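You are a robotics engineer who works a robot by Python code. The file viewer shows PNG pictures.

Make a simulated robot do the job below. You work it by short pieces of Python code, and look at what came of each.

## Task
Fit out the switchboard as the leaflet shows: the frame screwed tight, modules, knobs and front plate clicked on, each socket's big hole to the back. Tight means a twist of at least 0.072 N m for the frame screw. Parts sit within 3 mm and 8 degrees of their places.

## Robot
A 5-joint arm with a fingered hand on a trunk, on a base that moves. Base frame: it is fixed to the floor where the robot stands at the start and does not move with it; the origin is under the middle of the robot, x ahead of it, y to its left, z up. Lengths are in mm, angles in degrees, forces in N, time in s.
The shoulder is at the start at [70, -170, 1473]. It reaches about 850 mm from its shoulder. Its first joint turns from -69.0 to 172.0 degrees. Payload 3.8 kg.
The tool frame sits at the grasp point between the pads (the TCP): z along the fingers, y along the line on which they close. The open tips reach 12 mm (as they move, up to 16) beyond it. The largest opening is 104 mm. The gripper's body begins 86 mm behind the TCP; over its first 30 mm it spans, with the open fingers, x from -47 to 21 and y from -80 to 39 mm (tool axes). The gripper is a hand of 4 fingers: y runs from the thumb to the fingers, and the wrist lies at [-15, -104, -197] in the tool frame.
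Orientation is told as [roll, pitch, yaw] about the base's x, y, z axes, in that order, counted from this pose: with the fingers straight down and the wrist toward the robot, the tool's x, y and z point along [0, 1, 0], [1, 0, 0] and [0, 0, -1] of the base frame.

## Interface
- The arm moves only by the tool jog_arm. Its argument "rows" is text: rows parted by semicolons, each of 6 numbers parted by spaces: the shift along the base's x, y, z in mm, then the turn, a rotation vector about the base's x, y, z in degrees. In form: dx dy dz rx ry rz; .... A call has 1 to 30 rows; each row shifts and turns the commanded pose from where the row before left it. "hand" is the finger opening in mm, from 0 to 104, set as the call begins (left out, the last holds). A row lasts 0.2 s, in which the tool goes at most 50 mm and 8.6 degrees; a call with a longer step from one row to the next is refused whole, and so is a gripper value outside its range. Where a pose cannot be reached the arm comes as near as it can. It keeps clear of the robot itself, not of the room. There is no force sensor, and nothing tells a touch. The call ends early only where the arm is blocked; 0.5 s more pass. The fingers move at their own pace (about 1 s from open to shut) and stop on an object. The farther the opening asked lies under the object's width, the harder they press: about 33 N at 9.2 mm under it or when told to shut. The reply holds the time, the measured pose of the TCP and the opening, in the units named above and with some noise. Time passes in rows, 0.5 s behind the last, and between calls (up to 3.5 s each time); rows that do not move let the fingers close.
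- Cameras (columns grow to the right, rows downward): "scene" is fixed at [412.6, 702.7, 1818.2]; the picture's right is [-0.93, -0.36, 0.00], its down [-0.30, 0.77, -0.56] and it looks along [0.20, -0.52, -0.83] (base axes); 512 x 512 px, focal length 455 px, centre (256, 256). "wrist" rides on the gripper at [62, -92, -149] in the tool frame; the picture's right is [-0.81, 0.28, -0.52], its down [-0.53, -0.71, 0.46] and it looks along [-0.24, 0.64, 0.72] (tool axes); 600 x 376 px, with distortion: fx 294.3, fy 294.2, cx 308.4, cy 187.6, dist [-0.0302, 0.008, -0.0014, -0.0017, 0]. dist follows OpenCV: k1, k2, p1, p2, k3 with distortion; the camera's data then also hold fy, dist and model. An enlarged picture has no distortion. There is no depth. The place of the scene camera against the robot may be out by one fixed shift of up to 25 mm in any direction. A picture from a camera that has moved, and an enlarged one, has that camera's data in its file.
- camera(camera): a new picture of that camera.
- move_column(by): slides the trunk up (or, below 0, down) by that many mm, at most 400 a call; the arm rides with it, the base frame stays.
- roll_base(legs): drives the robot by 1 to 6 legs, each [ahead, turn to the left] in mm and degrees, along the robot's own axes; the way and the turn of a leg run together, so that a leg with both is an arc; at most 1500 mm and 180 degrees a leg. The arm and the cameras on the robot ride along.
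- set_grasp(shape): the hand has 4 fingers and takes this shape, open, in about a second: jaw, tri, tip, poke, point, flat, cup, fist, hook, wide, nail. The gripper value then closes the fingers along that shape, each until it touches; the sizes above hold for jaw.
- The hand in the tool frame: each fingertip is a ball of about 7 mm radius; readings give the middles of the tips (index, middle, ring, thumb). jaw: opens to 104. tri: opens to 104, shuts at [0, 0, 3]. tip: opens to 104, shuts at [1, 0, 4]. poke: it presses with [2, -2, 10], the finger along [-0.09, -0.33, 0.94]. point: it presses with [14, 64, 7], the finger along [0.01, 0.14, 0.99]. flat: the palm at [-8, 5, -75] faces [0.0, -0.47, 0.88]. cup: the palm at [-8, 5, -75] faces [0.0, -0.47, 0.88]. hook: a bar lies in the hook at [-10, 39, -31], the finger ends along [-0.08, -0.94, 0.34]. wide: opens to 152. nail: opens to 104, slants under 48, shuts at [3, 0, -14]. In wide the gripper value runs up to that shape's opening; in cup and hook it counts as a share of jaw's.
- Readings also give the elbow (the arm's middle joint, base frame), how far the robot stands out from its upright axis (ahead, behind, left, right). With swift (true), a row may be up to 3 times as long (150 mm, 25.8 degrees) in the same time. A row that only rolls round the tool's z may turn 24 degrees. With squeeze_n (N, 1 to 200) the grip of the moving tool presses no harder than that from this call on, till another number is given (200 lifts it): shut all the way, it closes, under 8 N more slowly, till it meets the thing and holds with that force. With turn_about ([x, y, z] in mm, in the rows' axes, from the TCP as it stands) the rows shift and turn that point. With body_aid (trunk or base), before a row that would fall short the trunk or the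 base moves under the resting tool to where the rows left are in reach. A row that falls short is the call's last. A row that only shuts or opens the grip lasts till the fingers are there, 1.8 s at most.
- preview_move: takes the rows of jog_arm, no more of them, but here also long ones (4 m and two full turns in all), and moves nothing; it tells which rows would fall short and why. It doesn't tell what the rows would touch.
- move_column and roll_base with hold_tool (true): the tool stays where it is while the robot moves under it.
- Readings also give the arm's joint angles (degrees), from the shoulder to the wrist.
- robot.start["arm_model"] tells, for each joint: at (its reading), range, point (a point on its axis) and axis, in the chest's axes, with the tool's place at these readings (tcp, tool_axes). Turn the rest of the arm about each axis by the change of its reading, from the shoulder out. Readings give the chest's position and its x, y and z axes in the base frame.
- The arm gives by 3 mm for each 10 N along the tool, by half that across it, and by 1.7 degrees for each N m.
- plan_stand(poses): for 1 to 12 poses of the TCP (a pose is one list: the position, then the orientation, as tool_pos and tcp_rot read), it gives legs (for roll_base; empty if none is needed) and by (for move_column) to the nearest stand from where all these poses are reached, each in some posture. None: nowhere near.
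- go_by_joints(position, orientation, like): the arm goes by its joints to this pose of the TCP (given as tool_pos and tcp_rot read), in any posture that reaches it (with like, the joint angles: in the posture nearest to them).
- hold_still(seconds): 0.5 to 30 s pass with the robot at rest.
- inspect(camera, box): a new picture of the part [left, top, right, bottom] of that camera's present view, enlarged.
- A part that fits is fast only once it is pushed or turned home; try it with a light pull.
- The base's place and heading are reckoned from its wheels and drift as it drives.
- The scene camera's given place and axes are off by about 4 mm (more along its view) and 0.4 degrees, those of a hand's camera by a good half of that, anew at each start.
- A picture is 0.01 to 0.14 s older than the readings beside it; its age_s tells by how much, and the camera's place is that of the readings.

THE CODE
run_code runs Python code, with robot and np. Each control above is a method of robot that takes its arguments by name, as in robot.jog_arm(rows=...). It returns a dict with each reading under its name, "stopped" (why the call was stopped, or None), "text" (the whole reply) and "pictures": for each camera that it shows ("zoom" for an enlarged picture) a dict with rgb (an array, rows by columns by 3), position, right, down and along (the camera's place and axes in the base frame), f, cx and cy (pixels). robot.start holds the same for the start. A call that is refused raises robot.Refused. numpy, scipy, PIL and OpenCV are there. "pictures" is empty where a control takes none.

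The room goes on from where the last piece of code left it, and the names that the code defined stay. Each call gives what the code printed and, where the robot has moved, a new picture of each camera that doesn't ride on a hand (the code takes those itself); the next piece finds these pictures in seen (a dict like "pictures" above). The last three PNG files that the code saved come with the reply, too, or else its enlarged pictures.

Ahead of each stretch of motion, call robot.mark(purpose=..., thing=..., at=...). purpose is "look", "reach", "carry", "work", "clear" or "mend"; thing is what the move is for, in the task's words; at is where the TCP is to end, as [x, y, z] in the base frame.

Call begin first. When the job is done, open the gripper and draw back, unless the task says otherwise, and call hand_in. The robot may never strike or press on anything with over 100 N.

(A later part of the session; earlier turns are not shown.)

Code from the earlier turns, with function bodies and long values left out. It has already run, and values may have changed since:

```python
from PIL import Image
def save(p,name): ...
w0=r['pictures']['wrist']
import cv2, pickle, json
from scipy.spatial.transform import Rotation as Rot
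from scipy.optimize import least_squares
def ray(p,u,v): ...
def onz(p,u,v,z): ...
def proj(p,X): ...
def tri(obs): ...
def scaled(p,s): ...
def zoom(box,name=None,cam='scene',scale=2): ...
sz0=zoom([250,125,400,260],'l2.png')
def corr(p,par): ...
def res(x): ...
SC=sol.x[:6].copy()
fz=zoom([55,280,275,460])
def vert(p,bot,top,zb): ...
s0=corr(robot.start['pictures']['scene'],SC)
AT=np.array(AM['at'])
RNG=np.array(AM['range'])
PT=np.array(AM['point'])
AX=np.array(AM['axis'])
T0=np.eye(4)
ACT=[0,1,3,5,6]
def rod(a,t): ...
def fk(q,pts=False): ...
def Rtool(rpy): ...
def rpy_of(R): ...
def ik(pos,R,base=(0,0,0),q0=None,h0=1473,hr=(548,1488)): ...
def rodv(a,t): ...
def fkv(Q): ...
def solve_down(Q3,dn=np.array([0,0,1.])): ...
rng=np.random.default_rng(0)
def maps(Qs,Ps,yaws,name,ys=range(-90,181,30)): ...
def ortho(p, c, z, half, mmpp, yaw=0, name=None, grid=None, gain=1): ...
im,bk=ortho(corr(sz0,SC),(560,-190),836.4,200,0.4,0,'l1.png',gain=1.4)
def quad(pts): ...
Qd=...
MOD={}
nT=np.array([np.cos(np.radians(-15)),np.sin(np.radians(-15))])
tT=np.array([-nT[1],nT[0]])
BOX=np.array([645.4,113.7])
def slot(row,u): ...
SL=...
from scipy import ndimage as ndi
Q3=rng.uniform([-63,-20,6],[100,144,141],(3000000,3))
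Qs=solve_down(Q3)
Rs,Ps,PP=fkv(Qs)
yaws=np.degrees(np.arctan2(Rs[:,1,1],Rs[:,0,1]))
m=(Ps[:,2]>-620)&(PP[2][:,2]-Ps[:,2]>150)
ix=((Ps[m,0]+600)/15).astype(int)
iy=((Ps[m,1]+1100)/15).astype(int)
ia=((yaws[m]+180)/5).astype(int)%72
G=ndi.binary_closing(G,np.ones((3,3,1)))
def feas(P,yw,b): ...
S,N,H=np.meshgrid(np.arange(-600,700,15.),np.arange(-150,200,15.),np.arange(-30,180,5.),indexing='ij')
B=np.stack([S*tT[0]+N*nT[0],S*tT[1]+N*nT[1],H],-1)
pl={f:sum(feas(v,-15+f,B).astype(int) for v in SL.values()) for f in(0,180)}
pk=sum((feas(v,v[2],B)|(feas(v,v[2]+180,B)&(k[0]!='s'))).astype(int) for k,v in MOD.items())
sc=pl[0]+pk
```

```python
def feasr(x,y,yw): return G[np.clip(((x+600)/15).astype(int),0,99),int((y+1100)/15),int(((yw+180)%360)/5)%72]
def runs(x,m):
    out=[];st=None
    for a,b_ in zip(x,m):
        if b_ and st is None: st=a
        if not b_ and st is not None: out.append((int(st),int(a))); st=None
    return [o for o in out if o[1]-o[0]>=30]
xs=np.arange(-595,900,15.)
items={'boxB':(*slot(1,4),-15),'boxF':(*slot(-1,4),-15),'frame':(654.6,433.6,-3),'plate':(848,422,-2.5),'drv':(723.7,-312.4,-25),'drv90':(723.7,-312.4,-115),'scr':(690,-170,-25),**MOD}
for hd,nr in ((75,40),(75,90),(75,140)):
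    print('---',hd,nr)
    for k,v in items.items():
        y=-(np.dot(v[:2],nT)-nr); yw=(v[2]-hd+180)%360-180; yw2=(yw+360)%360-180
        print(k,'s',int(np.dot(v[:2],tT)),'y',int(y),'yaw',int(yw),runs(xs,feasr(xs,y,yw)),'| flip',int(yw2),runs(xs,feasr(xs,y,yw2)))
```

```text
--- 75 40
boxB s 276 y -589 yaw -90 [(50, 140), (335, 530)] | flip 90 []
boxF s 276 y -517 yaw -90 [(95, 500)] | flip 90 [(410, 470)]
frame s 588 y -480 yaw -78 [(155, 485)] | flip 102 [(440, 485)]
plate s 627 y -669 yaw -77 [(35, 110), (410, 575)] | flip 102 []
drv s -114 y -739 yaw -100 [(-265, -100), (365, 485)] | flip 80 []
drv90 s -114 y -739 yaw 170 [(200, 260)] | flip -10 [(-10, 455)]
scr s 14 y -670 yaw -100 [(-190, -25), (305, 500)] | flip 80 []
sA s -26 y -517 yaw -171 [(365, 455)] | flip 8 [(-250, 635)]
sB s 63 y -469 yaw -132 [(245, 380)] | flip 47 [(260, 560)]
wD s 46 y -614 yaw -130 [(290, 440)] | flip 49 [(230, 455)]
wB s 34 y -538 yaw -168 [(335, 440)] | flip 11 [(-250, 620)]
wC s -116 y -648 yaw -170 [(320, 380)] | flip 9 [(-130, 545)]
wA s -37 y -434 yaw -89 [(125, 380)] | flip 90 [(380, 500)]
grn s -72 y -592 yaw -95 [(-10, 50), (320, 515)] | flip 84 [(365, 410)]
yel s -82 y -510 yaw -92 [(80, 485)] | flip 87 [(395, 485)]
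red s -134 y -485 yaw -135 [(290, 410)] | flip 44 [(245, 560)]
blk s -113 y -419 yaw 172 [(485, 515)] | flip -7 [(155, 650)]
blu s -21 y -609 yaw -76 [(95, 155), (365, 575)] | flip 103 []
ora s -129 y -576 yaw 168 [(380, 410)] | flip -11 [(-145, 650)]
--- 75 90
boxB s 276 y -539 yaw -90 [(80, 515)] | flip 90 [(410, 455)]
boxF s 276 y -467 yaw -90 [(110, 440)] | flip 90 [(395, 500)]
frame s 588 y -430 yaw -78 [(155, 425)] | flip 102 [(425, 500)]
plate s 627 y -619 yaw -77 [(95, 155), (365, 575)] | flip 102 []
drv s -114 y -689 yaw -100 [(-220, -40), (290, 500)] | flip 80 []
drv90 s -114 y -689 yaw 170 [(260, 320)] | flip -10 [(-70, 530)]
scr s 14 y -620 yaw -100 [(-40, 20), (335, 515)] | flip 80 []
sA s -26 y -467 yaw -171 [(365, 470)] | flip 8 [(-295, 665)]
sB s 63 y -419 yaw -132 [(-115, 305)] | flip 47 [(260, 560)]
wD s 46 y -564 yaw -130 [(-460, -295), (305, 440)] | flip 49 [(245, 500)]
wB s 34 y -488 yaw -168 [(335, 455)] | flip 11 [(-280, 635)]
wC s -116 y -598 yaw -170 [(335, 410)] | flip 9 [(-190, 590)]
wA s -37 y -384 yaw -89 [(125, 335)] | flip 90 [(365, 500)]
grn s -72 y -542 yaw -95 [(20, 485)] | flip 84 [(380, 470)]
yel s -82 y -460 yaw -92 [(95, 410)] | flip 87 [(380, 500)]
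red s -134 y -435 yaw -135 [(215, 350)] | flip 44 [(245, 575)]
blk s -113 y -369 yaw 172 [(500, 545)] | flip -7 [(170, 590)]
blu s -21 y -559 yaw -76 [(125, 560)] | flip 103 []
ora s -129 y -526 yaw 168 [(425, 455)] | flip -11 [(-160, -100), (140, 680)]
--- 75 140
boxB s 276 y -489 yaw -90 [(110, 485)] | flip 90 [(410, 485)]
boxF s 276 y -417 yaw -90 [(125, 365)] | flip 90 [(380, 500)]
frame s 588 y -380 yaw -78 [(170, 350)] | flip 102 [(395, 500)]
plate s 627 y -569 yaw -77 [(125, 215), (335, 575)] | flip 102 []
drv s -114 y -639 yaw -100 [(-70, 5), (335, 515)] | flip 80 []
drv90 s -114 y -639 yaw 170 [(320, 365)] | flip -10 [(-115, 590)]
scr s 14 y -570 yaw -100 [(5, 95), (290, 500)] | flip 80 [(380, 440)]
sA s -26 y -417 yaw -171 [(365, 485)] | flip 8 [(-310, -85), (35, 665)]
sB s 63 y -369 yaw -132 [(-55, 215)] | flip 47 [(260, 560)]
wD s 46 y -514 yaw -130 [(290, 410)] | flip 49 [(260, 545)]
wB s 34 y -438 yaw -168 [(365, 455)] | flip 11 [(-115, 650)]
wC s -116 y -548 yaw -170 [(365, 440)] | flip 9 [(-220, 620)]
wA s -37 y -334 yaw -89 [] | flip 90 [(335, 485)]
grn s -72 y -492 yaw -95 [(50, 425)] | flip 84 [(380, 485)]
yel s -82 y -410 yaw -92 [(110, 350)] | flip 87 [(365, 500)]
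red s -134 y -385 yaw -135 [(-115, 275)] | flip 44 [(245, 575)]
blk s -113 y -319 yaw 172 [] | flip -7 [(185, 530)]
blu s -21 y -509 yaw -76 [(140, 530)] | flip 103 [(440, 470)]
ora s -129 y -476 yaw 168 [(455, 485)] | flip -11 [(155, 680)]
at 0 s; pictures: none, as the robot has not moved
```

```python
from scipy.spatial import cKDTree
sub=rng.choice(len(Qs),400000,replace=False); Qk=Qs[sub]; 
KD=cKDTree(np.c_[Ps[sub,:2],200*np.cos(np.radians(yaws[sub])),200*np.sin(np.radians(yaws[sub]))])
def jac(q):
    T=np.eye(4); A=[];P=[]
    for i,a in zip(ACT,q):
        P.append(T[:3,:3]@PT[i]+T[:3,3]); A.append(T[:3,:3]@AX[i]/np.linalg.norm(AX[i]))
        R=rod(AX[i],np.radians(a-AT[i])); M=np.eye(4); M[:3,:3]=R; M[:3,3]=PT[i]-R@PT[i]; T=T@M
    T=T@T0; A=np.array(A); J=np.vstack([np.cross(A,T[:3,3]-np.array(P)).T*np.pi/180,A.T]); return T,J  # mm/deg, deg/deg
LO=RNG[ACT,0]; HI=RNG[ACT,1]
def ikw(p,R,q0,w=(1,1,0,5,5,5),it=60,marg=1.0):
    # weighted IK in chest frame; w weights x,y,z (mm) and rx,ry,rz (deg)
    q=np.array(q0,float); w=np.array(w,float)
    for _ in range(it):
        T,J=jac(q); e=np.r_[p-T[:3,3],np.degrees(Rot.from_matrix(R@T[:3,:3].T).as_rotvec())]
        Jw=J*w[:,None]; dq=np.linalg.solve(Jw.T@Jw+1e-3*np.eye(5),Jw.T@(e*w)); m=np.abs(dq).max()
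        if m>8: dq*=8/m
        q=np.clip(q+dq,LO+marg,HI-marg)
        if m<1e-4: break
    T,J=jac(q); e=np.r_[p-T[:3,3],np.degrees(Rot.from_matrix(R@T[:3,:3].T).as_rotvec())]
    return q,T,e
def ikall(x,y,yw,R=None,k=40):
    R=Rtool([0,0,yw]) if R is None else R
    _,idx=KD.query([x,y,200*np.cos(np.radians(yw)),200*np.sin(np.radians(yw))],k=k); out=[];tried=[]
    for i in idx:
        if any(np.abs(Qk[i]-t).max()<15 for t in tried): continue
        tried.append(Qk[i]); q,T,e=ikw(np.array([x,y,0.]),R,Qk[i])
        if np.abs(e[[0,1,3,4,5]]).max()<0.05 and not any(np.abs(q-o[0]).max()<1 for o in out): out.append((q,T[2,3]))
    return out
def show(x,y,yw,R=None):
    for q,z in ikall(x,y,yw,R,k=200):
        T,J=jac(q); g=J[2]@np.linalg.inv(J[[0,1,3,4,5]]); el=fk(q,True)[1][2]
        print((x,y,yw),q.round(0),'z',int(z),'dz/d(x,y,rx,ry,yaw)',g.round(1),'elbow',(el-[0,0,z]).round(0))
for x in (100,200,300,400,480): show(x,-467,-90); show(x,-539,-90)
print()
for x in (400,450,480): show(x,-467,90)
print()
for x in (0,200,400,600): show(x,-467,8)
for x in (400,450): show(x,-467,-171)
for x in (0,200): show(x,-419,-132)
for x in (300,500): show(x,-419,47)
for x in (350,450): show(x,-689,-100)
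for x in (0,200,400): show(x,-689,-10)
```

```text
(100, -539, -90) [-55.  53.  97. -56. 131.] z -570 dz/d(x,y,rx,ry,yaw) [ -1.1   1.1 -16.6 -11.5   7.3] elbow [ -81. -439.  429.]
(200, -467, -90) [-39.  44. 108. -78. 116.] z -545 dz/d(x,y,rx,ry,yaw) [ -0.1   1.  -12.2  -3.2   1.9] elbow [ -60. -405.  337.]
(200, -539, -90) [-30.  41.  83. -59. 109.] z -614 dz/d(x,y,rx,ry,yaw) [ -0.1   0.9 -14.   -3.    1.8] elbow [ -31. -392.  378.]
(300, -467, -90) [-19.  39. 102. -87. 102.] z -529 dz/d(x,y,rx,ry,yaw) [  0.4   1.1 -13.3  -0.1  -0.1] elbow [  10. -381.  269.]
(300, -539, -90) [-13.  38.  77. -66.  98.] z -598 dz/d(x,y,rx,ry,yaw) [  0.4   0.8 -13.5   0.1  -0.2] elbow [  39. -377.  330.]
(400, -467, -90) [   0.   37.  100. -100.   90.] z -452 dz/d(x,y,rx,ry,yaw) [  1.2   1.5 -16.8   4.   -2.7] elbow [ 101. -373.  182.]
(400, -539, -90) [  3.  37.  75. -78.  88.] z -532 dz/d(x,y,rx,ry,yaw) [  1.    0.8 -14.5   3.4  -2.2] elbow [ 114. -374.  263.]
(480, -539, -90) [ 19.  39.  79. -94.  78.] z -409 dz/d(x,y,rx,ry,yaw) [  2.6   1.2 -21.4  11.2  -7. ] elbow [ 186. -381.  170.]

(400, -467, 90) [-63. 121.  69.  66.  40.] z -338 dz/d(x,y,rx,ry,yaw) [ 1.3 -0.5  6.3  2.1  0.2] elbow [ 240. -460.  392.]
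(450, -467, 90) [-56. 127.  62.  77.  48.] z -250 dz/d(x,y,rx,ry,yaw) [ 2.5 -0.8 11.   4.2  0.9] elbow [ 254. -442.  339.]

(0, -467, 8) [-59.  42.  64.  33.  35.] z -618 dz/d(x,y,rx,ry,yaw) [ 0.1 -0.3  4.6  1.9  3.2] elbow [-131. -396.  462.]
(200, -467, 8) [-56.  62.  89.   6.  55.] z -555 dz/d(x,y,rx,ry,yaw) [ 0.5 -0.1  2.   3.1  1.6] elbow [ -47. -468.  440.]
(400, -467, 8) [-53.  98.  98.  -3.  92.] z -418 dz/d(x,y,rx,ry,yaw) [ 0.8  0.   0.5 -0.1  0.3] elbow [ 126. -505.  424.]
(600, -467, 8) [-49. 134.  72.  25. 128.] z -206 dz/d(x,y,rx,ry,yaw) [ 1.8 -0.5  8.3 -2.7  5.6] elbow [ 266. -414.  340.]
(400, -467, -171) [ 42.  25.  15. -93. 148.] z -563 dz/d(x,y,rx,ry,yaw) [ 1.3 -0.7  0.7  6.9 -1.1] elbow [ 297. -315.  355.]
(0, -419, -132) [-48.  28.  95. -77. 148.] z -633 dz/d(x,y,rx,ry,yaw) [ -0.3   1.6 -16.7  -1.5   7.9] elbow [-131. -329.  410.]
(200, -419, -132) [-19.  27.  92. -98. 135.] z -604 dz/d(x,y,rx,ry,yaw) [  0.5   1.4 -15.3   3.4   4.9] elbow [  -3. -322.  309.]
(300, -419, 47) [-61.  93.  96.  20.  53.] z -462 dz/d(x,y,rx,ry,yaw) [0.6 0.  1.6 0.7 0.7] elbow [ 102. -508.  447.]
(500, -419, 47) [-23. 143.  47.  90. 112.] z 126 dz/d(x,y,rx,ry,yaw) [-1.8  0.4 -8.  -3.5 -5.3] elbow [ 202. -375.  111.]
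(500, -419, 47) [-45. 122.  84.  37.  86.] z -261 dz/d(x,y,rx,ry,yaw) [ 1.9 -0.1  6.1  1.1  2.7] elbow [ 219. -456.  370.]
(350, -689, -100) [ 28.  42.  16. -43.  80.] z -569 dz/d(x,y,rx,ry,yaw) [ 0.8 -1.  -0.1  3.4 -1.8] elbow [ 213. -396.  360.]
(450, -689, -100) [ 36.  45.  37. -70.  73.] z -427 dz/d(x,y,rx,ry,yaw) [ 2.6 -1.2 -6.1 12.6 -6.4] elbow [ 234. -410.  251.]
(450, -689, -100) [  53.   56.   62. -106.   56.] z -155 dz/d(x,y,rx,ry,yaw) [ -2.6   1.    1.  -13.7   7.6] elbow [ 239. -450.   64.]
(0, -689, -10) [-50.  58.  23.  60.  65.] z -496 dz/d(x,y,rx,ry,yaw) [-0.3 -1.5  5.7 -1.8  3.1] elbow [ -49. -456.  356.]
(200, -689, -10) [-52.  73.  52.  32.  81.] z -475 dz/d(x,y,rx,ry,yaw) [ 0.4 -1.   3.9  1.4  2. ] elbow [  13. -495.  392.]
(400, -689, -10) [-55. 101.  55.  29. 109.] z -337 dz/d(x,y,rx,ry,yaw) [ 1.  -1.2  4.1 -0.   2.4] elbow [ 140. -502.  352.]
at 0 s; pictures: none, as the robot has not moved
```

```python
bzz=corr(zoom([330,270,512,512],scale=1.5),SC)
for n,u,z in [('wheel',(466,621),85),('wheel bottom',(480,650),0),('top c1',(490,146),290),('top c2',(343,212),290),('top c3',(303,380),290),('top c4',(400,560),290),('top c5',(615,630),290),('leg',(228,125),0)]:
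    X=onz(bzz,*u,z); print(n,X,'s,n',X[:2]@tT,X[:2]@nT)
for n,u,z in [('shelf near top corner',(338,143),880),('shelf foot',(388,172),0)]:
    X=onz(s0,*u,z); print(n,X,'s,n',X[:2]@tT,X[:2]@nT)
for rows in ["0 0 -1 0 0 0","0 0 -2 0 0 0","0 0 -3 0 0 0","0 0 -5 0 0 0","0 0 -8 0 0 0"]:
    print(rows,robot.preview_move(rows=rows)['text'][:150])
def Rz(a): return rod(np.array([0,0,1.]),np.radians(a))
def fmt(rows): return '; '.join(' '.join('%.3f'%v for v in r) for r in rows)
def rows_from(Q,hd):
    Ts=[fk(q) for q in Q]; Rb=Rz(hd); out=[]
    for a,b_ in zip(Ts[:-1],Ts[1:]):
        out.append(np.r_[Rb@(b_[:3,3]-a[:3,3]), Rb@np.degrees(Rot.from_matrix(b_[:3,:3]@a[:3,:3].T).as_rotvec())])
    return np.array(out)
def retime(Qd,v=40,w=7,wj=9,ease=True):
    # resample a dense joint path into rows, eased at both ends
    Qd=np.array(Qd); R,P,_=fkv(Qd)
    ds=np.maximum.reduce([np.linalg.norm(np.diff(P,axis=0),axis=1)/v, np.degrees(Rot.from_matrix(R[1:]@R[:-1].transpose(0,2,1)).magnitude())/w, np.abs(np.diff(Qd,axis=0)).max(1)/wj])
    s=np.r_[0,np.cumsum(ds+1e-9)]; L=s[-1]
    n=max(1,int(np.ceil(L+(1.2 if ease and L>1 else 0))))
    wt=np.ones(n)
    if ease and n>=3: wt[0]=0.5; wt[-1]=0.3
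    u=np.r_[0,np.cumsum(wt)]/wt.sum()*L
    return np.array([np.interp(u,s,Qd[:,k]) for k in range(5)]).T
qc=AT[ACT].copy()
qf,zf=ikall(300,-435,-78)[0]; print(qf,zf)
Qp=retime(np.linspace(qc,qf,100))
for q in Qp: T=fk(q); print(q.round(0),T[:3,3].round(0),rpy_of(T[:3,:3]).round(0))
print(robot.preview_move(rows=fmt(rows_from(Qp,0)))['text'])
```

```text
wheel [ -2.79 246.24  85.  ] s,n 237.12387308441734 -66.42525491518424
wheel bottom [-43.67 247.94   0.  ] s,n 228.19171717807052 -106.35360245256412
top c1 [ 110.08 -217.13  290.  ] s,n -181.23615062973917 162.52442970806925
top c2 [250.89 -74.44 290.  ] s,n -6.971873888875981 261.6040229823408
top c3 [248.27 128.93 290.  ] s,n 188.7895527958196 206.4406823269134
top c4 [117.48 269.62 290.  ] s,n 290.8415585616128 43.69033874877654
top c5 [-87.48 258.28 290.  ] s,n 226.8383221287852 -151.35068892782502
leg [ 397.56 -296.58    0.  ] s,n -183.5797073859452 460.7694285957642
shelf near top corner [ 559.27 -330.05  880.  ] s,n -174.05129725006458 625.6322136185091
shelf foot [  381.21 -1201.26     0.  ] s,n -1061.6642769959522 679.131603239512
0 0 -1 0 0 0 every row is in reach
fingertips at the last pose, as now bent (base frame): [[389.0, -431.0, 1002.0], [390.0, -448.0, 1001.0], [390.0, -465.0, 1005.0
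0 0 -2 0 0 0 every row is in reach
fingertips at the last pose, as now bent (base frame): [[389.0, -431.0, 1001.0], [390.0, -448.0, 1000.0], [390.0, -465.0, 1004.0
0 0 -3 0 0 0 every row is in reach
fingertips at the last pose, as now bent (base frame): [[389.0, -431.0, 1000.0], [390.0, -448.0, 999.0], [390.0, -465.0, 1003.0]
0 0 -5 0 0 0 would fall short: row 1 (row 1: the arm can't take that pose from this posture; short by 4.0 mm and 0.0 degrees; no clear posture reaches the last pos
0 0 -8 0 0 0 would fall short: row 1 (row 1: the arm can't take that pose from this posture; short by 7.0 mm and 0.0 degrees; no clear posture reaches the last pos
[-24.8   41.18 113.62 -86.96  96.53] -496.4287377021326
[-53.  83. 107. -17.  83.] [ 331. -437. -466.] [-0.  0.  0.]
[-52.  81. 107. -20.  83.] [ 333. -443. -467.] [-1. -1. -3.]
[-50.  78. 108. -25.  84.] [ 336. -453. -467.] [ -2.  -2. -10.]
[-47.  74. 108. -31.  85.] [ 338. -463. -468.] [ -2.  -4. -16.]
[-45.  71. 109. -36.  86.] [ 337. -470. -469.] [ -2.  -5. -23.]
[-43.  68. 109. -42.  88.] [ 336. -476. -471.] [ -2.  -6. -30.]
[-41.  64. 110. -48.  89.] [ 333. -480. -474.] [ -2.  -6. -36.]
[-38.  61. 110. -54.  90.] [ 329. -481. -476.] [ -1.  -6. -43.]
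[-36.  57. 111. -60.  91.] [ 324. -479. -480.] [ -1.  -6. -50.]
[-33.  54. 112. -66.  92.] [ 319. -475. -484.] [ -0.  -5. -56.]
[-31.  50. 112. -72.  94.] [ 313. -467. -488.] [  0.  -4. -63.]
[-28.  46. 113. -78.  95.] [ 307. -455. -492.] [  0.  -3. -70.]
[-26.  42. 113. -85.  96.] [ 302. -440. -495.] [  0.  -1. -76.]
[-25.  41. 114. -87.  97.] [ 300. -435. -496.] [ -0.  -0. -78.]
every row is in reach
fingertips at the last pose, as now bent (base frame): [[318.0, -491.0, 973.0], [301.0, -495.0, 972.0], [285.0, -499.0, 976.0], [288.0, -378.0, 974.0]]
at 0 s; pictures: scene, 045_zoom.png
```

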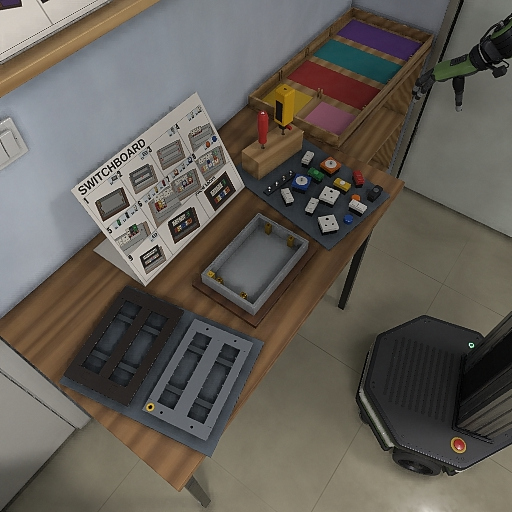

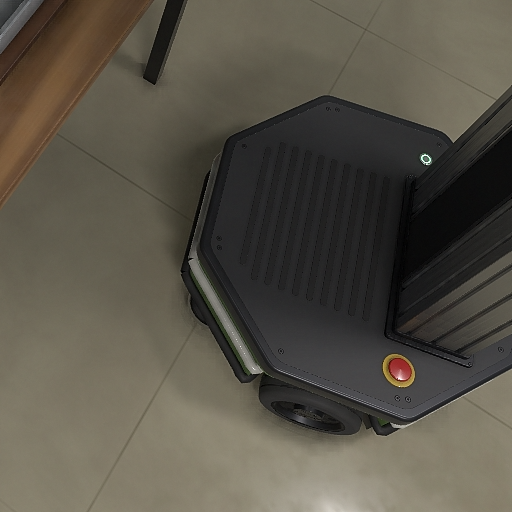

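```python
LOG=[]
def rd(r,pr=True):
    global last
    last=r; LOG.append({k:v for k,v in r.items() if k!='pictures'})
    if pr: print('t',r.get('clock'),'tcp',r['tool_pos'],r['tcp_rot'],'gap',r['finger_gap'],'q',np.array(r['joint angles'])[ACT],'base',r['robot x, y, heading'],'chest',r['chest position'],'STOP' if r['stopped'] else '',r['stopped'] or '')
    return r
robot.mark(purpose='reach',thing='frame',at=[655,434,825])
r=rd(robot.set_grasp(shape='tri')); print(r['text'])
r=rd(robot.roll_base(legs=[[0,40.3],[306.5,34.7]])); print(r['text'])
w1=robot.camera(camera='wrist')['pictures']['wrist']; save(scaled(w1,2),'l1.png'); print({k:v for k,v in w1.items() if k!='rgb'})
```

```text
t 0.9 tcp [330.1, -438.2, 1005.8] [0.0, 0.0, -0.1] gap 101.9 q [-53.   82.5 107.  -17.   82.5] base [-0.6, -0.6, 0.1] chest [-0.8, 0.3, 1472.9]  
clock: 0.9
tool_pos: [330.1, -438.2, 1005.8]
tcp_rot: [0.0, 0.0, -0.1]
finger_gap: 101.9
shape: tri
fingertips: [[9.8, 58.1, 2.7], [-9.0, 59.0, 4.0], [-25.0, -6.5, -49.3], [-0.2, -58.6, 1.8]]
joint angles: [-53.0, 82.5, 0.0, 107.0, 0.0, -17.0, 82.5]
elbow: [51.9, -506.8, 1421.8]
trunk travel left (down, up): [-925.0, 15.0]
robot x, y, heading: [-0.6, -0.6, 0.1]
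stands out: [407.0, 272.0, 309.0, 571.0]
chest position: [-0.8, 0.3, 1472.9]
chest axes: [[1.0, 0.0, 0.0], [0.0, 1.0, 0.0003], [0.0, -0.0003, 1.0]]
t 5.0 tcp [667.7, 460.2, 1006.0] [0.1, -0.2, 75.2] gap 101.9 q [-53.   82.4 106.9 -16.9  82.4] base [162.4, 258.6, 74.9] chest [159.3, 252.0, 1473.6]  
clock: 5.0
tool_pos: [667.7, 460.2, 1006.0]
tcp_rot: [0.1, -0.2, 75.2]
finger_gap: 101.9
shape: tri
fingertips: [[9.8, 58.1, 2.7], [-9.0, 59.0, 4.0], [-25.2, -6.0, -54.9], [0.1, -60.1, 1.9]]
joint angles: [-53.0, 82.4, 0.0, 106.9, 0.0, -16.9, 82.4]
elbow: [662.3, 175.6, 1420.8]
trunk travel left (down, up): [-925.0, 15.0]
robot x, y, heading: [162.4, 258.6, 74.9]
stands out: [404.0, 272.0, 309.0, 571.0]
chest position: [159.3, 252.0, 1473.6]
chest axes: [[0.2575, 0.9663, 0.0027], [-0.9663, 0.2575, 0.0006], [-0.0002, -0.0028, 1.0]]
{'position': array([ 584.7,  386.3, 1154.8]), 'right': array([0.85, 0.06, 0.52]), 'down': array([ 0.33, -0.83, -0.46]), 'along': array([ 0.4 ,  0.56, -0.72]), 'f': 294.3, 'cx': 308.4, 'cy': 187.6, 'fy': 294.2, 'dist': array([-0.03,  0.01, -0.  , -0.  ,  0.  ]), 'model': 'radial', 'age_s': 0.046}
at 5 s; pictures: scene, l1.png
```

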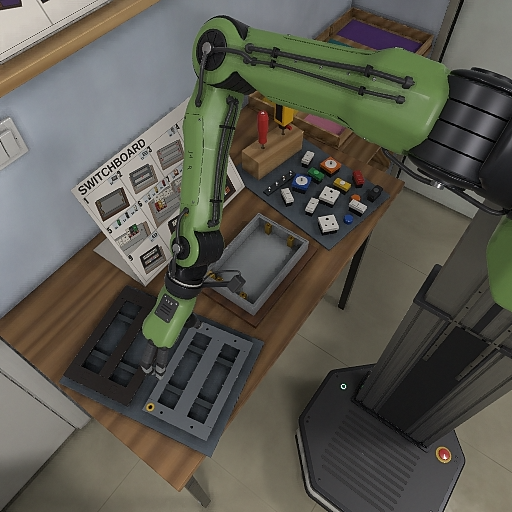

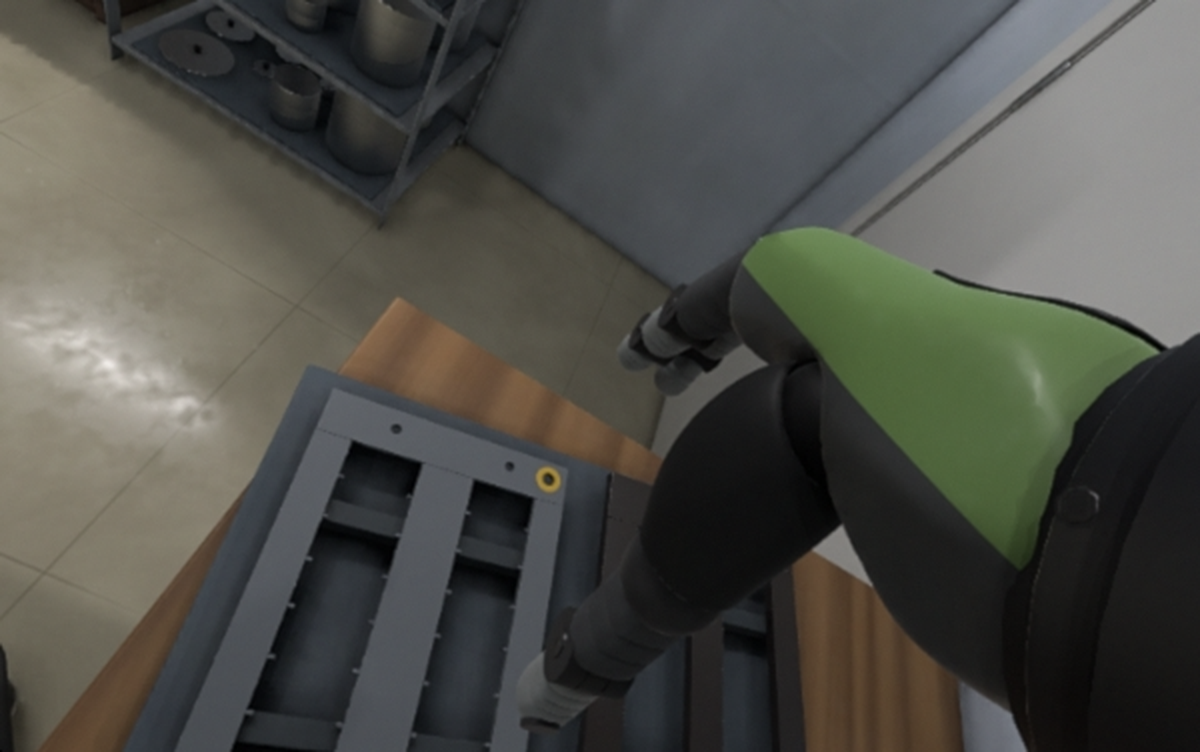

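```python
w1a=zoom([140,170,300,290],'l1.png','wrist',2)
w1b=zoom([80,250,270,376],'l2.png','wrist',2)
sh1=zoom([125,290,235,400],'l3.png')
r1=last
```

```text
at 5 s; pictures: l1.png, l2.png, l3.png
```

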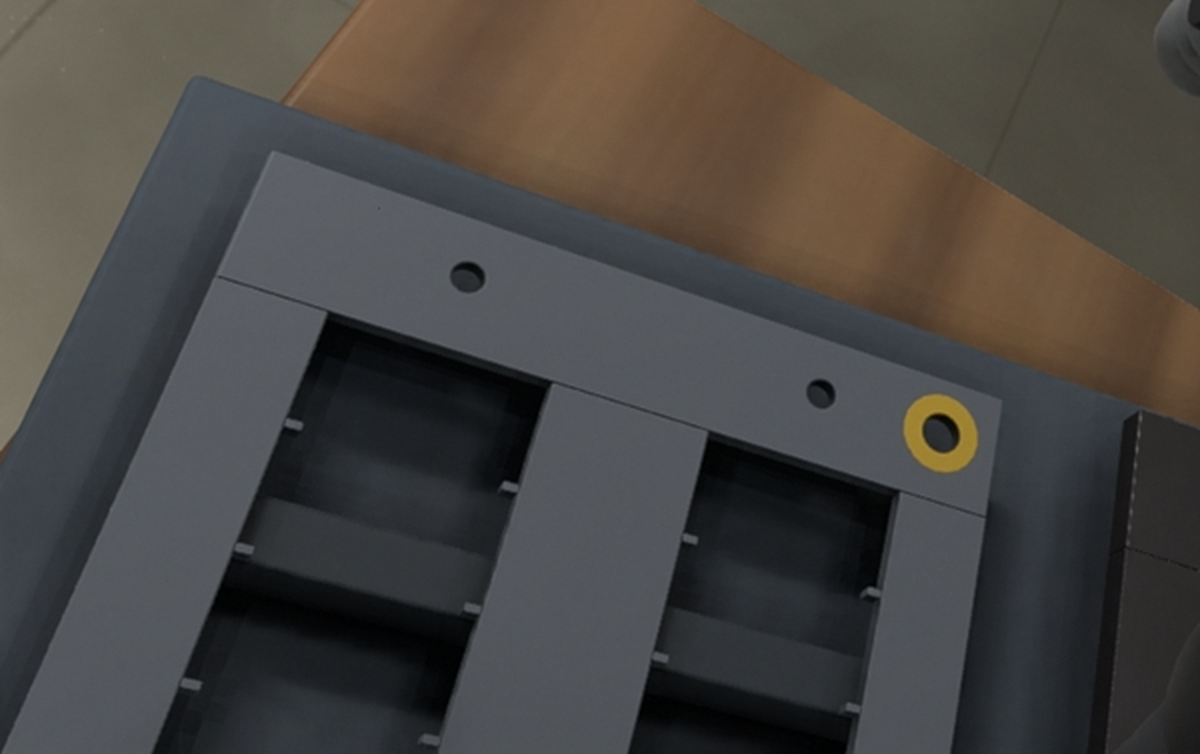

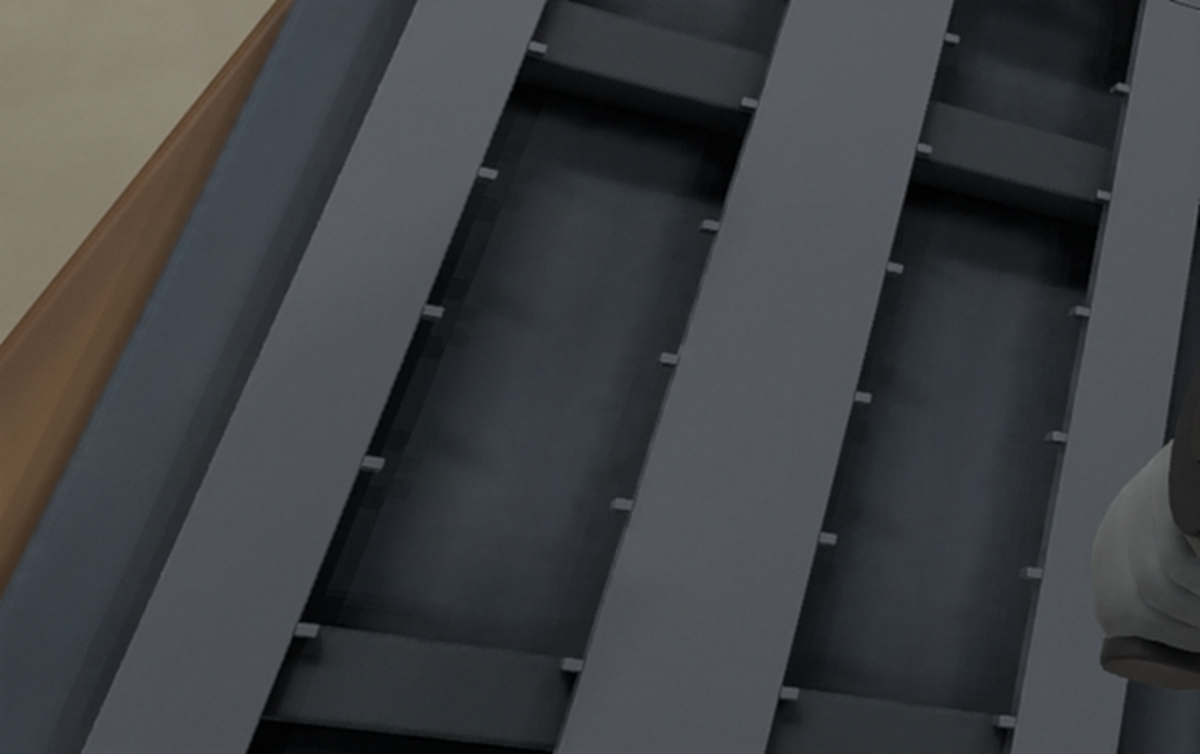

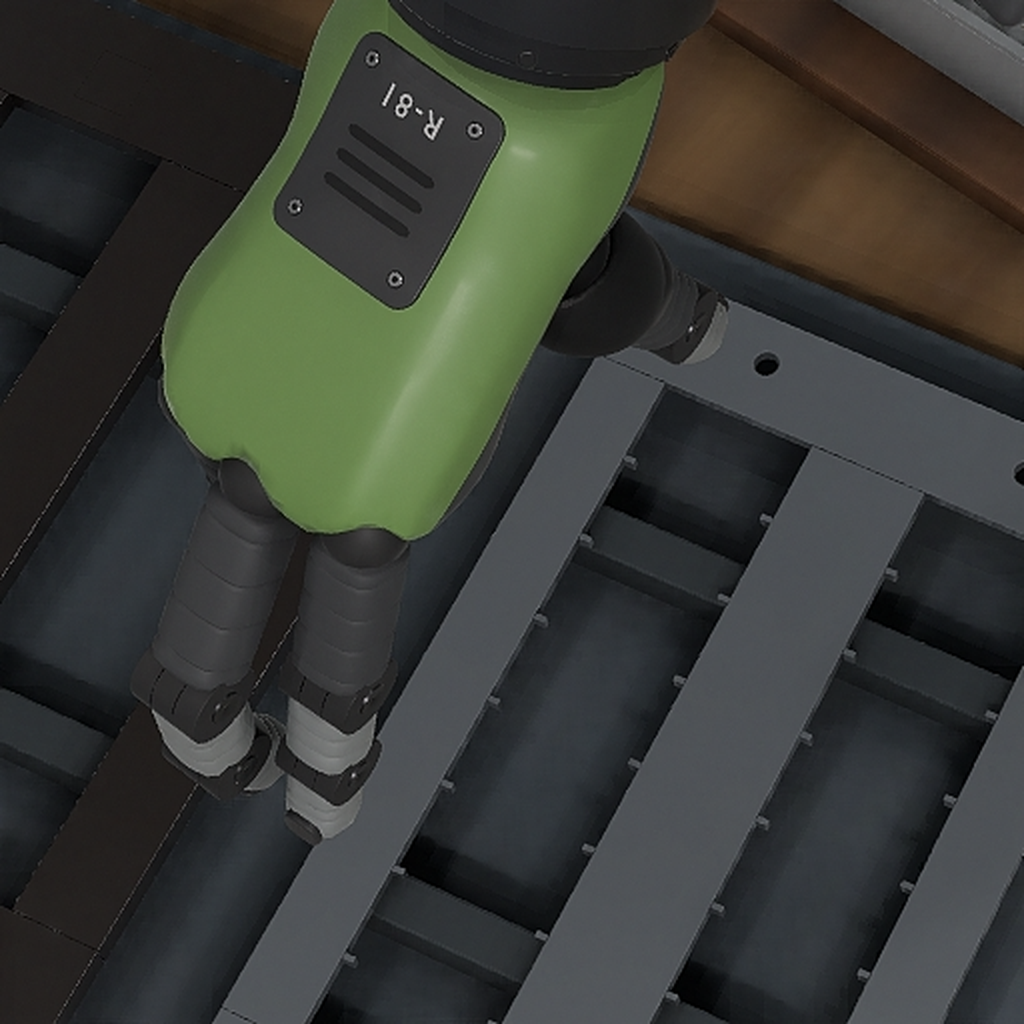

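```python
def poseM(x):
    T=np.eye(4); T[:3,:3]=Rot.from_euler('xyz',x[3:6],degrees=True).as_matrix(); T[:3,3]=x[:3]; return T
def xf(T,P): return np.asarray(P)@T[:3,:3].T+T[:3,3]
def seg(a,b,n=None,trim=0.08):
    a=np.array(a,float);b=np.array(b,float); n=n or max(3,int(np.linalg.norm(b-a)/3)); t=np.linspace(trim,1-trim,n)[:,None]
    return np.c_[a+(b-a)*t,np.tile((b-a)/np.linalg.norm(b-a),(n,1))]
def rect(x0,x1,y0,y1,z,ns=(None,None),trim=0.08):
    return np.vstack([seg((x0,y0,z),(x1,y0,z),ns[0],trim),seg((x1,y0,z),(x1,y1,z),ns[1],trim),seg((x1,y1,z),(x0,y1,z),ns[0],trim),seg((x0,y1,z),(x0,y0,z),ns[1],trim)])
def circ(x,y,z,r,n=20):
    a=np.linspace(0,2*np.pi,n,endpoint=False); return np.c_[x+r*np.cos(a),y+r*np.sin(a),z+0*a,-np.sin(a),np.cos(a),0*a]
def prep(p,sig=1.2):
    if '_g' not in p: p['_g']=cv2.GaussianBlur(np.sqrt(np.asarray(p['rgb']).astype(np.float32)),(0,0),sig)
    return p['_g']
def find_edges(p,E,rmm,thr=0.04):
    g=prep(p); H,W=g.shape[:2]; uv=np.atleast_2d(proj(p,E[:,:3])); t=np.atleast_2d(proj(p,E[:,:3]+0.2*E[:,3:]))-uv; t/=np.linalg.norm(t,axis=1)[:,None]+1e-9; nrm=np.c_[-t[:,1],t[:,0]]
    dep=(E[:,:3]-p['position'])@np.array(p['along']); sc=p['f']/np.maximum(dep,1); R=int(np.clip(np.median(sc)*rmm,3,60)); k=np.arange(-R-1,R+2)
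    acc=0
    for o in(-2,0,2):
        S=(uv[:,None]+o*t[:,None]+k[None,:,None]*nrm[:,None]).astype(np.float32); acc=acc+cv2.remap(g,S[...,0],S[...,1],cv2.INTER_LINEAR,borderMode=cv2.BORDER_REPLICATE)/3
    D=np.linalg.norm(acc[:,2:]-acc[:,:-2],axis=2)/2; kk=k[1:-1]; j=np.argmax(D*np.exp(-0.5*(kk/(0.8*R))**2),1); j=np.clip(j,1,len(kk)-2); I=np.arange(len(j))
    a,b_,c=D[I,j-1],D[I,j],D[I,j+1]; off=kk[j]+np.clip(0.5*(a-c)/(a-2*b_+c-1e-9),-1,1)
    ok=(b_>thr)&(b_>=a)&(b_>=c)&(uv[:,0]>4)&(uv[:,0]<W-5)&(uv[:,1]>4)&(uv[:,1]<H-5)&(dep>20)
    if 'mask' in p: ok&=p['mask'][np.clip(uv[:,1].astype(int),0,H-1),np.clip(uv[:,0].astype(int),0,W-1)]
    return uv+off[:,None]*nrm,nrm,ok,sc
def place(T,E): return np.c_[xf(T,E[:,:3]),E[:,3:]@T[:3,:3].T]
def efit(pics,model,x0,free,rs=(3,1.5,.8,.5),name=None,prior=None,fs=0.12,pr=True):
    # model(x,p)->edge points in world; x[:6] is the pose
    x=np.array(x0,float); free=list(free)
    for r in rs:
        obs=[find_edges(p,model(x,p),r) for p in pics]
        def f(v):
            y=x.copy(); y[free]=v; out=[(((proj(p,model(y,p)[:,:3])-o[0])*o[1]).sum(1)/o[3])[o[2]] for p,o in zip(pics,obs)]
            if prior is not None: out.append(prior(y))
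            return np.concatenate(out)
        s=least_squares(f,x[free],loss='cauchy',f_scale=max(fs,r/6)); x[free]=s.x
    e=s.fun; inl=np.abs(e)<2.5*fs
    try: sd=np.sqrt(np.diag(np.linalg.inv(s.jac.T@s.jac)))*fs
    except: sd=None
    if pr: print('fit',x,'n',len(e),'inl',inl.sum(),'rms %.3f'%np.sqrt((e[inl]**2).mean()),'sd',sd)
    if name: overlay(pics,[model(x,p) for p in pics],name)
    return x
def overlay(pics,Es,name,H=760,gain=1.3):
    ims=[]
    for p,E in zip(pics,Es):
        im=np.ascontiguousarray((255*(np.asarray(p['rgb'])/255.)**(1/gain)).astype(np.uint8)); s=H/im.shape[0]; im=cv2.resize(im,None,fx=s,fy=s,interpolation=cv2.INTER_AREA)
        for u in np.atleast_2d(proj(p,np.atleast_2d(E)[:,:3])):
            if np.all(np.abs(u)<5000): cv2.circle(im,tuple(np.round(((u+.5)*s-.5)*16).astype(int).tolist()),16,(255,0,255),-1,cv2.LINE_AA,4)
        ims.append(im[:H])
    Image.fromarray(np.hstack(ims)).save(name)
def frameE(d):
    W,L,a,b_,l,hx,hy,rx,ry,hr,rr=d
    return np.vstack([rect(-W,W,-L,L,0,(30,50),.03),rect(a,b_,-l,l,0,(10,40),.03),rect(-b_,-a,-l,l,0,(10,40),.03)]+[circ(i*hx,j*hy,0,hr) for i in(1,-1) for j in(1,-1)]+[circ(rx,ry,0,rr,30)])
FD=[76,116,15.5,56.5,89.5,36,104,63.3,104,2.6,8]
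fzc=corr(fz,SC)
xs_=efit([fzc],lambda x,p:place(poseM(x),frameE(x[6:])),[654.6,433.6,825,0,0,-3]+FD,[0,1,5]+list(range(6,17)),name='l1.png')
xw=efit([w1a,w1b],lambda x,p:place(poseM(x),frameE(x[6:])),np.r_[onz(w1a,467,277,825)-Rz(-3)@[-36,104,0],0,0,-3,xs_[6:]],range(6),rs=(5,3,2,1,.5),name='l2.png')
```

```text
fit [654.66 433.83 825.     0.     0.    -2.9   76.36 116.4   15.76  56.41  89.34  36.05 104.28  63.35 104.15   2.6    8.43] n 437 inl 409 rms 0.088 sd [0.01 0.02 0.01 0.02 0.02 0.02 0.02 0.03 0.04 0.03 0.04 0.04 0.03 0.03]
fit [654.53 441.33 824.47  -0.38  -0.56  -2.34  76.36 116.4   15.76  56.41  89.34  36.05 104.28  63.35 104.15   2.6    8.43] n 222 inl 210 rms 0.106 sd [0.02 0.07 0.12 0.09 0.06 0.02]
at 5 s; pictures: l1.png
```

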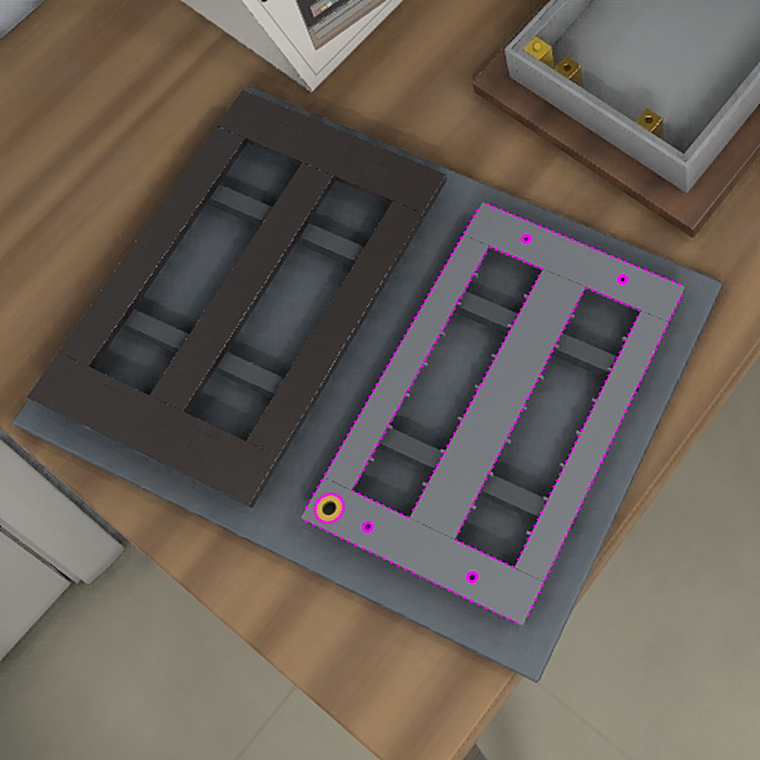

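```python
def chestT(r=None):
    r=r or last; T=np.eye(4); A=np.array(r['chest axes']).T; U,_,V=np.linalg.svd(A); T[:3,:3]=U@V; T[:3,3]=r['chest position']; return T
def toolT(r=None):
    r=r or last; T=np.eye(4); T[:3,:3]=Rtool(r['tcp_rot']); T[:3,3]=r['tool_pos']; return T
def pose6(T): return np.r_[T[:3,3],rpy_of(T[:3,:3])]
def qread(r=None): return np.array((r or last)['joint angles'])[ACT]
print(pose6(chestT()@fk(qc)),pose6(chestT()@fk(qread())),pose6(toolT()))
def rows_w(Q):
    Ts=[fk(q) for q in Q]; Rb=chestT()[:3,:3]
    return np.array([np.r_[Rb@(b_[:3,3]-a[:3,3]), Rb@np.degrees(Rot.from_matrix(b_[:3,:3]@a[:3,:3].T).as_rotvec())] for a,b_ in zip(Ts[:-1],Ts[1:])])
def run_path(Q,check=True,extra=0,**kw):
    global qc
    Q=np.array(Q); 
    for i in range(0,len(Q)-1,30):
        Qi=Q[i:i+31]; rows=rows_w(Qi)
        if extra: rows=np.vstack([rows,np.zeros((extra,6))])
        if check:
            pv=robot.preview_move(rows=fmt(rows))['text']
            if not pv.startswith('every row'): raise RuntimeError(pv)
        r=rd(robot.jog_arm(rows=fmt(rows),**kw)); qc=Qi[-1].copy()
        if r['stopped']: print(r['text']); raise RuntimeError('stopped')
    print('   cmd',pose6(chestT()@fk(qc)),'dq',qread()-qc)
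    return r
def solve_world(p,R,q0=None,w=(1,1,0,5,5,5),Tc=None):
    Tc=chestT() if Tc is None else Tc; Ti=np.linalg.inv(Tc); q,T,e=ikw(xf(Ti,np.array(p,float)),Ti[:3,:3]@R,qc if q0 is None else q0,w); return q,Tc@T,e
qg,Tg,e=solve_world([654.5,441.3,0],Rtool([0,0,-2.6]),qf); print(qg,pose6(Tg),e)
Qp=retime(np.linspace(qc,qg,100))
r=run_path(Qp,hand=58); print(r['fingertips'],r['chest axes'])
w2=robot.camera(camera='wrist')['pictures']['wrist']; save(scaled(w2,2),'l1.png')
```

```text
[ 666.89  460.71 1007.76    0.02   -0.16   75.08] [ 666.99  460.11 1007.26    0.02   -0.16   75.08] [ 667.7  460.2 1006.     0.1   -0.2   75.2]
[-23.47  40.76 114.56 -88.84  95.21] [654.34 438.56 984.83   0.     0.    -2.6 ] [   0.      0.   -984.84   -0.      0.     -0.  ]
t 8.1 tcp [654.9, 442.2, 983.2] [0.0, 0.0, -2.8] gap 56.9 q [-23.4  40.7 114.7 -89.1  95.4] base [162.4, 258.6, 74.9] chest [160.3, 255.9, 1472.5]  
   cmd [655.03 441.4  983.01  -0.15   0.02  -2.58] dq [ 0.07 -0.06  0.14 -0.26  0.19]
[[9.1, 36.1, 3.3], [-9.3, 36.1, 3.3], [-25.2, -6.0, -54.9], [-0.2, -37.0, 2.8]] [[0.2571, 0.9664, 0.0001], [-0.9664, 0.2571, 0.0004], [0.0003, -0.0002, 1.0]]
at 8 s; pictures: scene, l1.png
```

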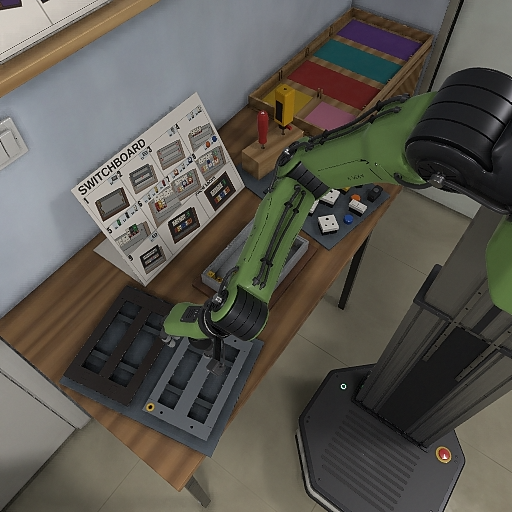

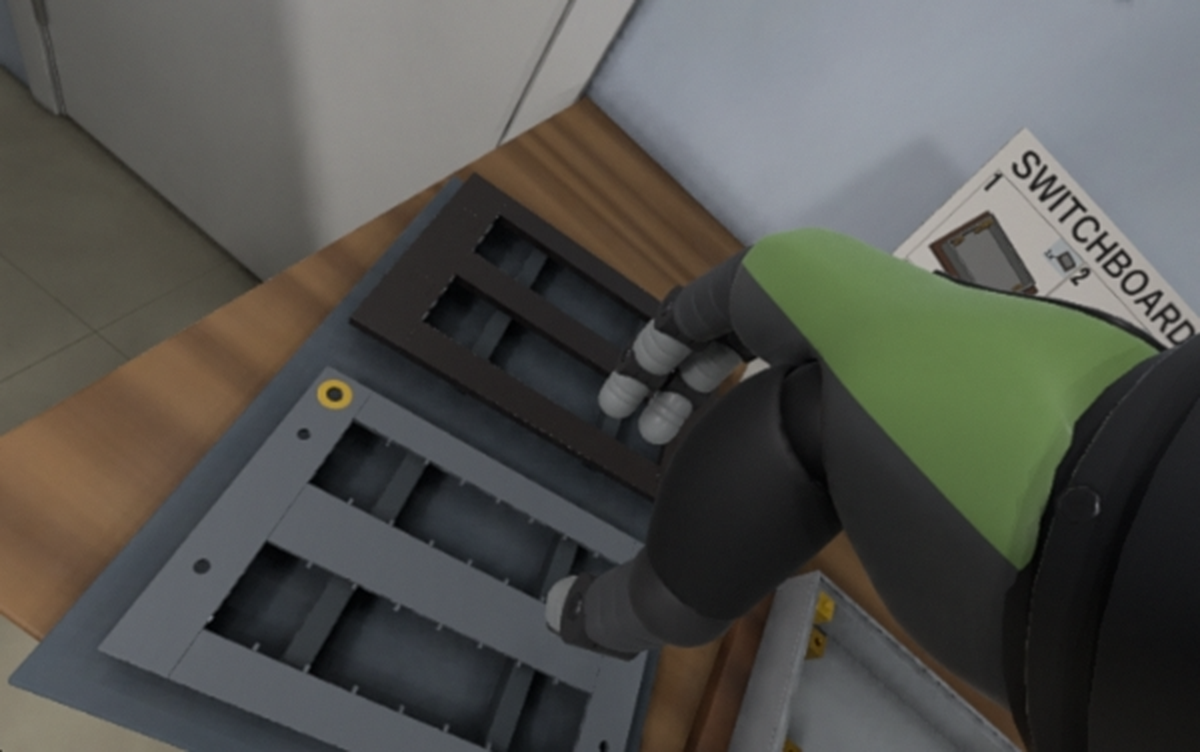

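```python
FD=list(xs_[6:]*104/104.28)
w2a=zoom([40,170,220,290],None,'wrist',1.5); w2b=zoom([40,260,220,376],None,'wrist',1.5); w2c=zoom([180,256,360,376],None,'wrist',1.5)
xw2=efit([w2a,w2b,w2c],lambda x,p:place(poseM(x),frameE(FD)),np.r_[onz(w2,334/2-.25,394/2-.25,825)-Rz(-2.5)@[63.2,104,0],0,0,-2.5],range(6),rs=(5,3,2,1,.5))
xw1=efit([w1a,w1b],lambda x,p:place(poseM(x),frameE(FD)),xw[:6],range(6),rs=(1,.5))
im,_=ortho(w2b,xw2[:2]+Rz(xw2[5])[:2,:2]@[-20,50],xw2[2],(65,75),0.15,xw2[5],'l1.png',gain=1.4)
for p in (w1a,w2a):
    print(np.array([p['right'],p['down'],p['along']]).round(5).tolist())
for p,r in ((w0,robot.start),(w1,r1),(w2,last)):
    Tt=toolT(r); print(xf(np.linalg.inv(Tt),p['position']), (np.array([p['right'],p['down'],p['along']])@Tt[:3,:3]).round(4).tolist())
```

```text
fit [651.73 437.86 825.81  -0.77  -0.93  -2.36] n 237 inl 217 rms 0.124 sd [0.02 0.03 0.07 0.06 0.07 0.02]
fit [654.34 441.2  825.4   -0.43  -0.56  -2.34] n 221 inl 204 rms 0.101 sd [0.02 0.07 0.12 0.09 0.06 0.02]
[[0.8542, 0.0561, 0.5169], [0.3312, -0.8251, -0.4578], [0.4009, 0.5623, -0.7233]]
[[0.2359, -0.8223, 0.5178], [-0.7391, -0.4978, -0.4539], [0.631, -0.2756, -0.7252]]
[  61.74  -91.61 -149.8 ] [[-0.8102, 0.2747, -0.5178], [-0.5328, -0.7132, 0.4556], [-0.2441, 0.6449, 0.7242]]
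[  61.63  -92.13 -149.02] [[-0.8106, 0.2742, -0.5174], [-0.5318, -0.7147, 0.4544], [-0.2452, 0.6435, 0.7251]]
[  60.19  -91.85 -149.3 ] [[-0.8098, 0.2758, -0.5178], [-0.5333, -0.7139, 0.4539], [-0.2444, 0.6437, 0.7252]]
at 8 s; pictures: l1.png
```

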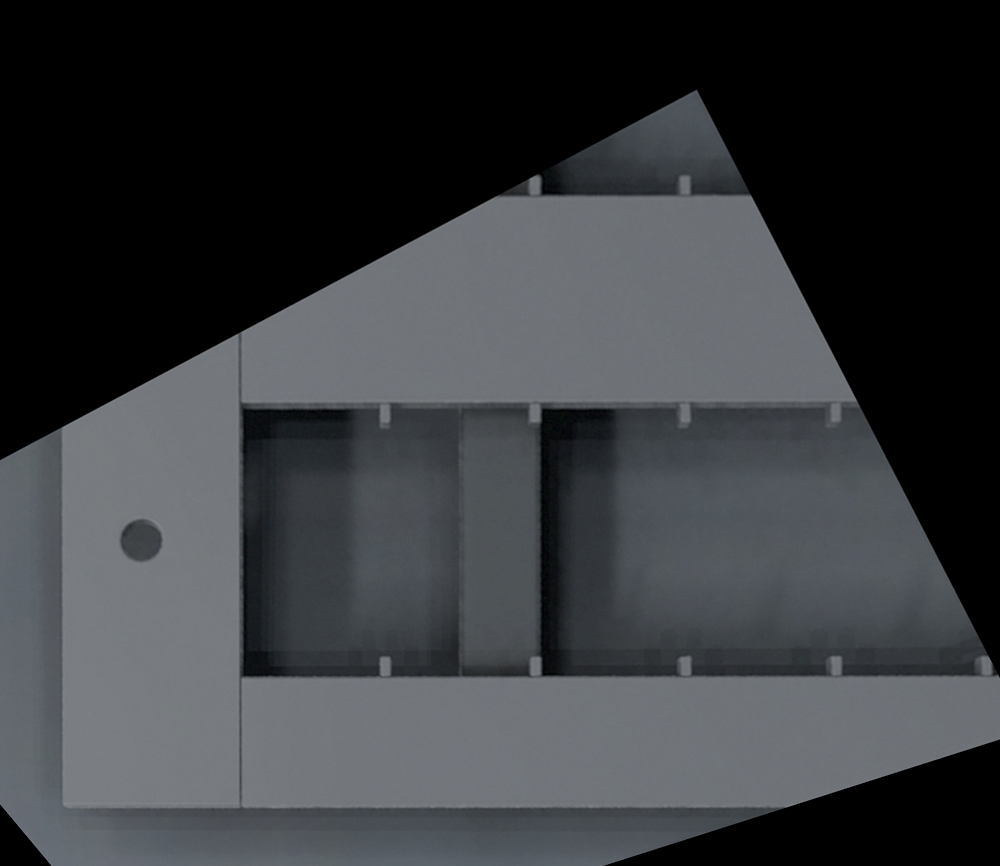

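```python
def camT(p):
    T=np.eye(4); A=np.array([p['right'],p['down'],p['along']]).T; U,_,V=np.linalg.svd(A); T[:3,:3]=U@V; T[:3,3]=p['position']; return T
def withT(p,T):
    q=dict(p); q['position']=T[:3,3]; q['right'],q['down'],q['along']=T[:3,:3].T; return q
for p,r,q_ in ((w0,robot.start,AT[ACT]),(w1,r1,AT[ACT]),(w2,last,qc)):
    print(xf(np.linalg.inv(chestT(r)@fk(qread(r))),p['position']))
for fs_ in (0.99,0.995,1,1.005,1.01):
    ps=[dict(p,f=p['f']*fs_) for p in (w2a,w2b,w2c)]
    print(fs_,end=' '); efit(ps,lambda x,p:place(poseM(x),frameE(FD)),xw2,range(6),rs=(3,2,1,.5))
efit([fzc],lambda x,p:place(poseM(x),frameE(FD)),xs_[:6],range(6),rs=(2,1,.5))
overlay([w2a,w2b],[place(poseM(xw2),frameE(FD))]*2,'l1.png',H=560)
overlay([w2c],[place(poseM(xw2),frameE(FD))],'l2.png',H=560)
```

```text
[  60.09  -91.44 -149.42]
[  60.55  -92.11 -147.77]
[  60.5   -91.59 -148.85]
0.99 fit [649.93 438.32 828.26  -0.23  -0.14  -2.12] n 263 inl 226 rms 0.120 sd [0.02 0.03 0.07 0.06 0.07 0.02]
0.995 fit [650.86 438.14 826.82  -0.55  -0.76  -2.28] n 246 inl 230 rms 0.127 sd [0.02 0.03 0.08 0.07 0.07 0.02]
1 fit [651.73 437.84 825.81  -0.71  -0.92  -2.33] n 224 inl 208 rms 0.127 sd [0.02 0.04 0.08 0.07 0.08 0.02]
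1.005 fit [652.43 437.27 825.21  -0.32  -0.35  -2.33] n 252 inl 236 rms 0.144 sd [0.02 0.03 0.07 0.05 0.06 0.02]
1.01 fit [653.26 436.86 824.33  -0.2   -0.47  -2.26] n 278 inl 257 rms 0.146 sd [0.02 0.03 0.08 0.05 0.06 0.02]
fit [654.1  434.49 827.25  -0.09  -0.1   -2.92] n 440 inl 411 rms 0.087 sd [0.05 0.05 0.19 0.05 0.05 0.01]
at 8 s; pictures: l1.png, l2.png
```

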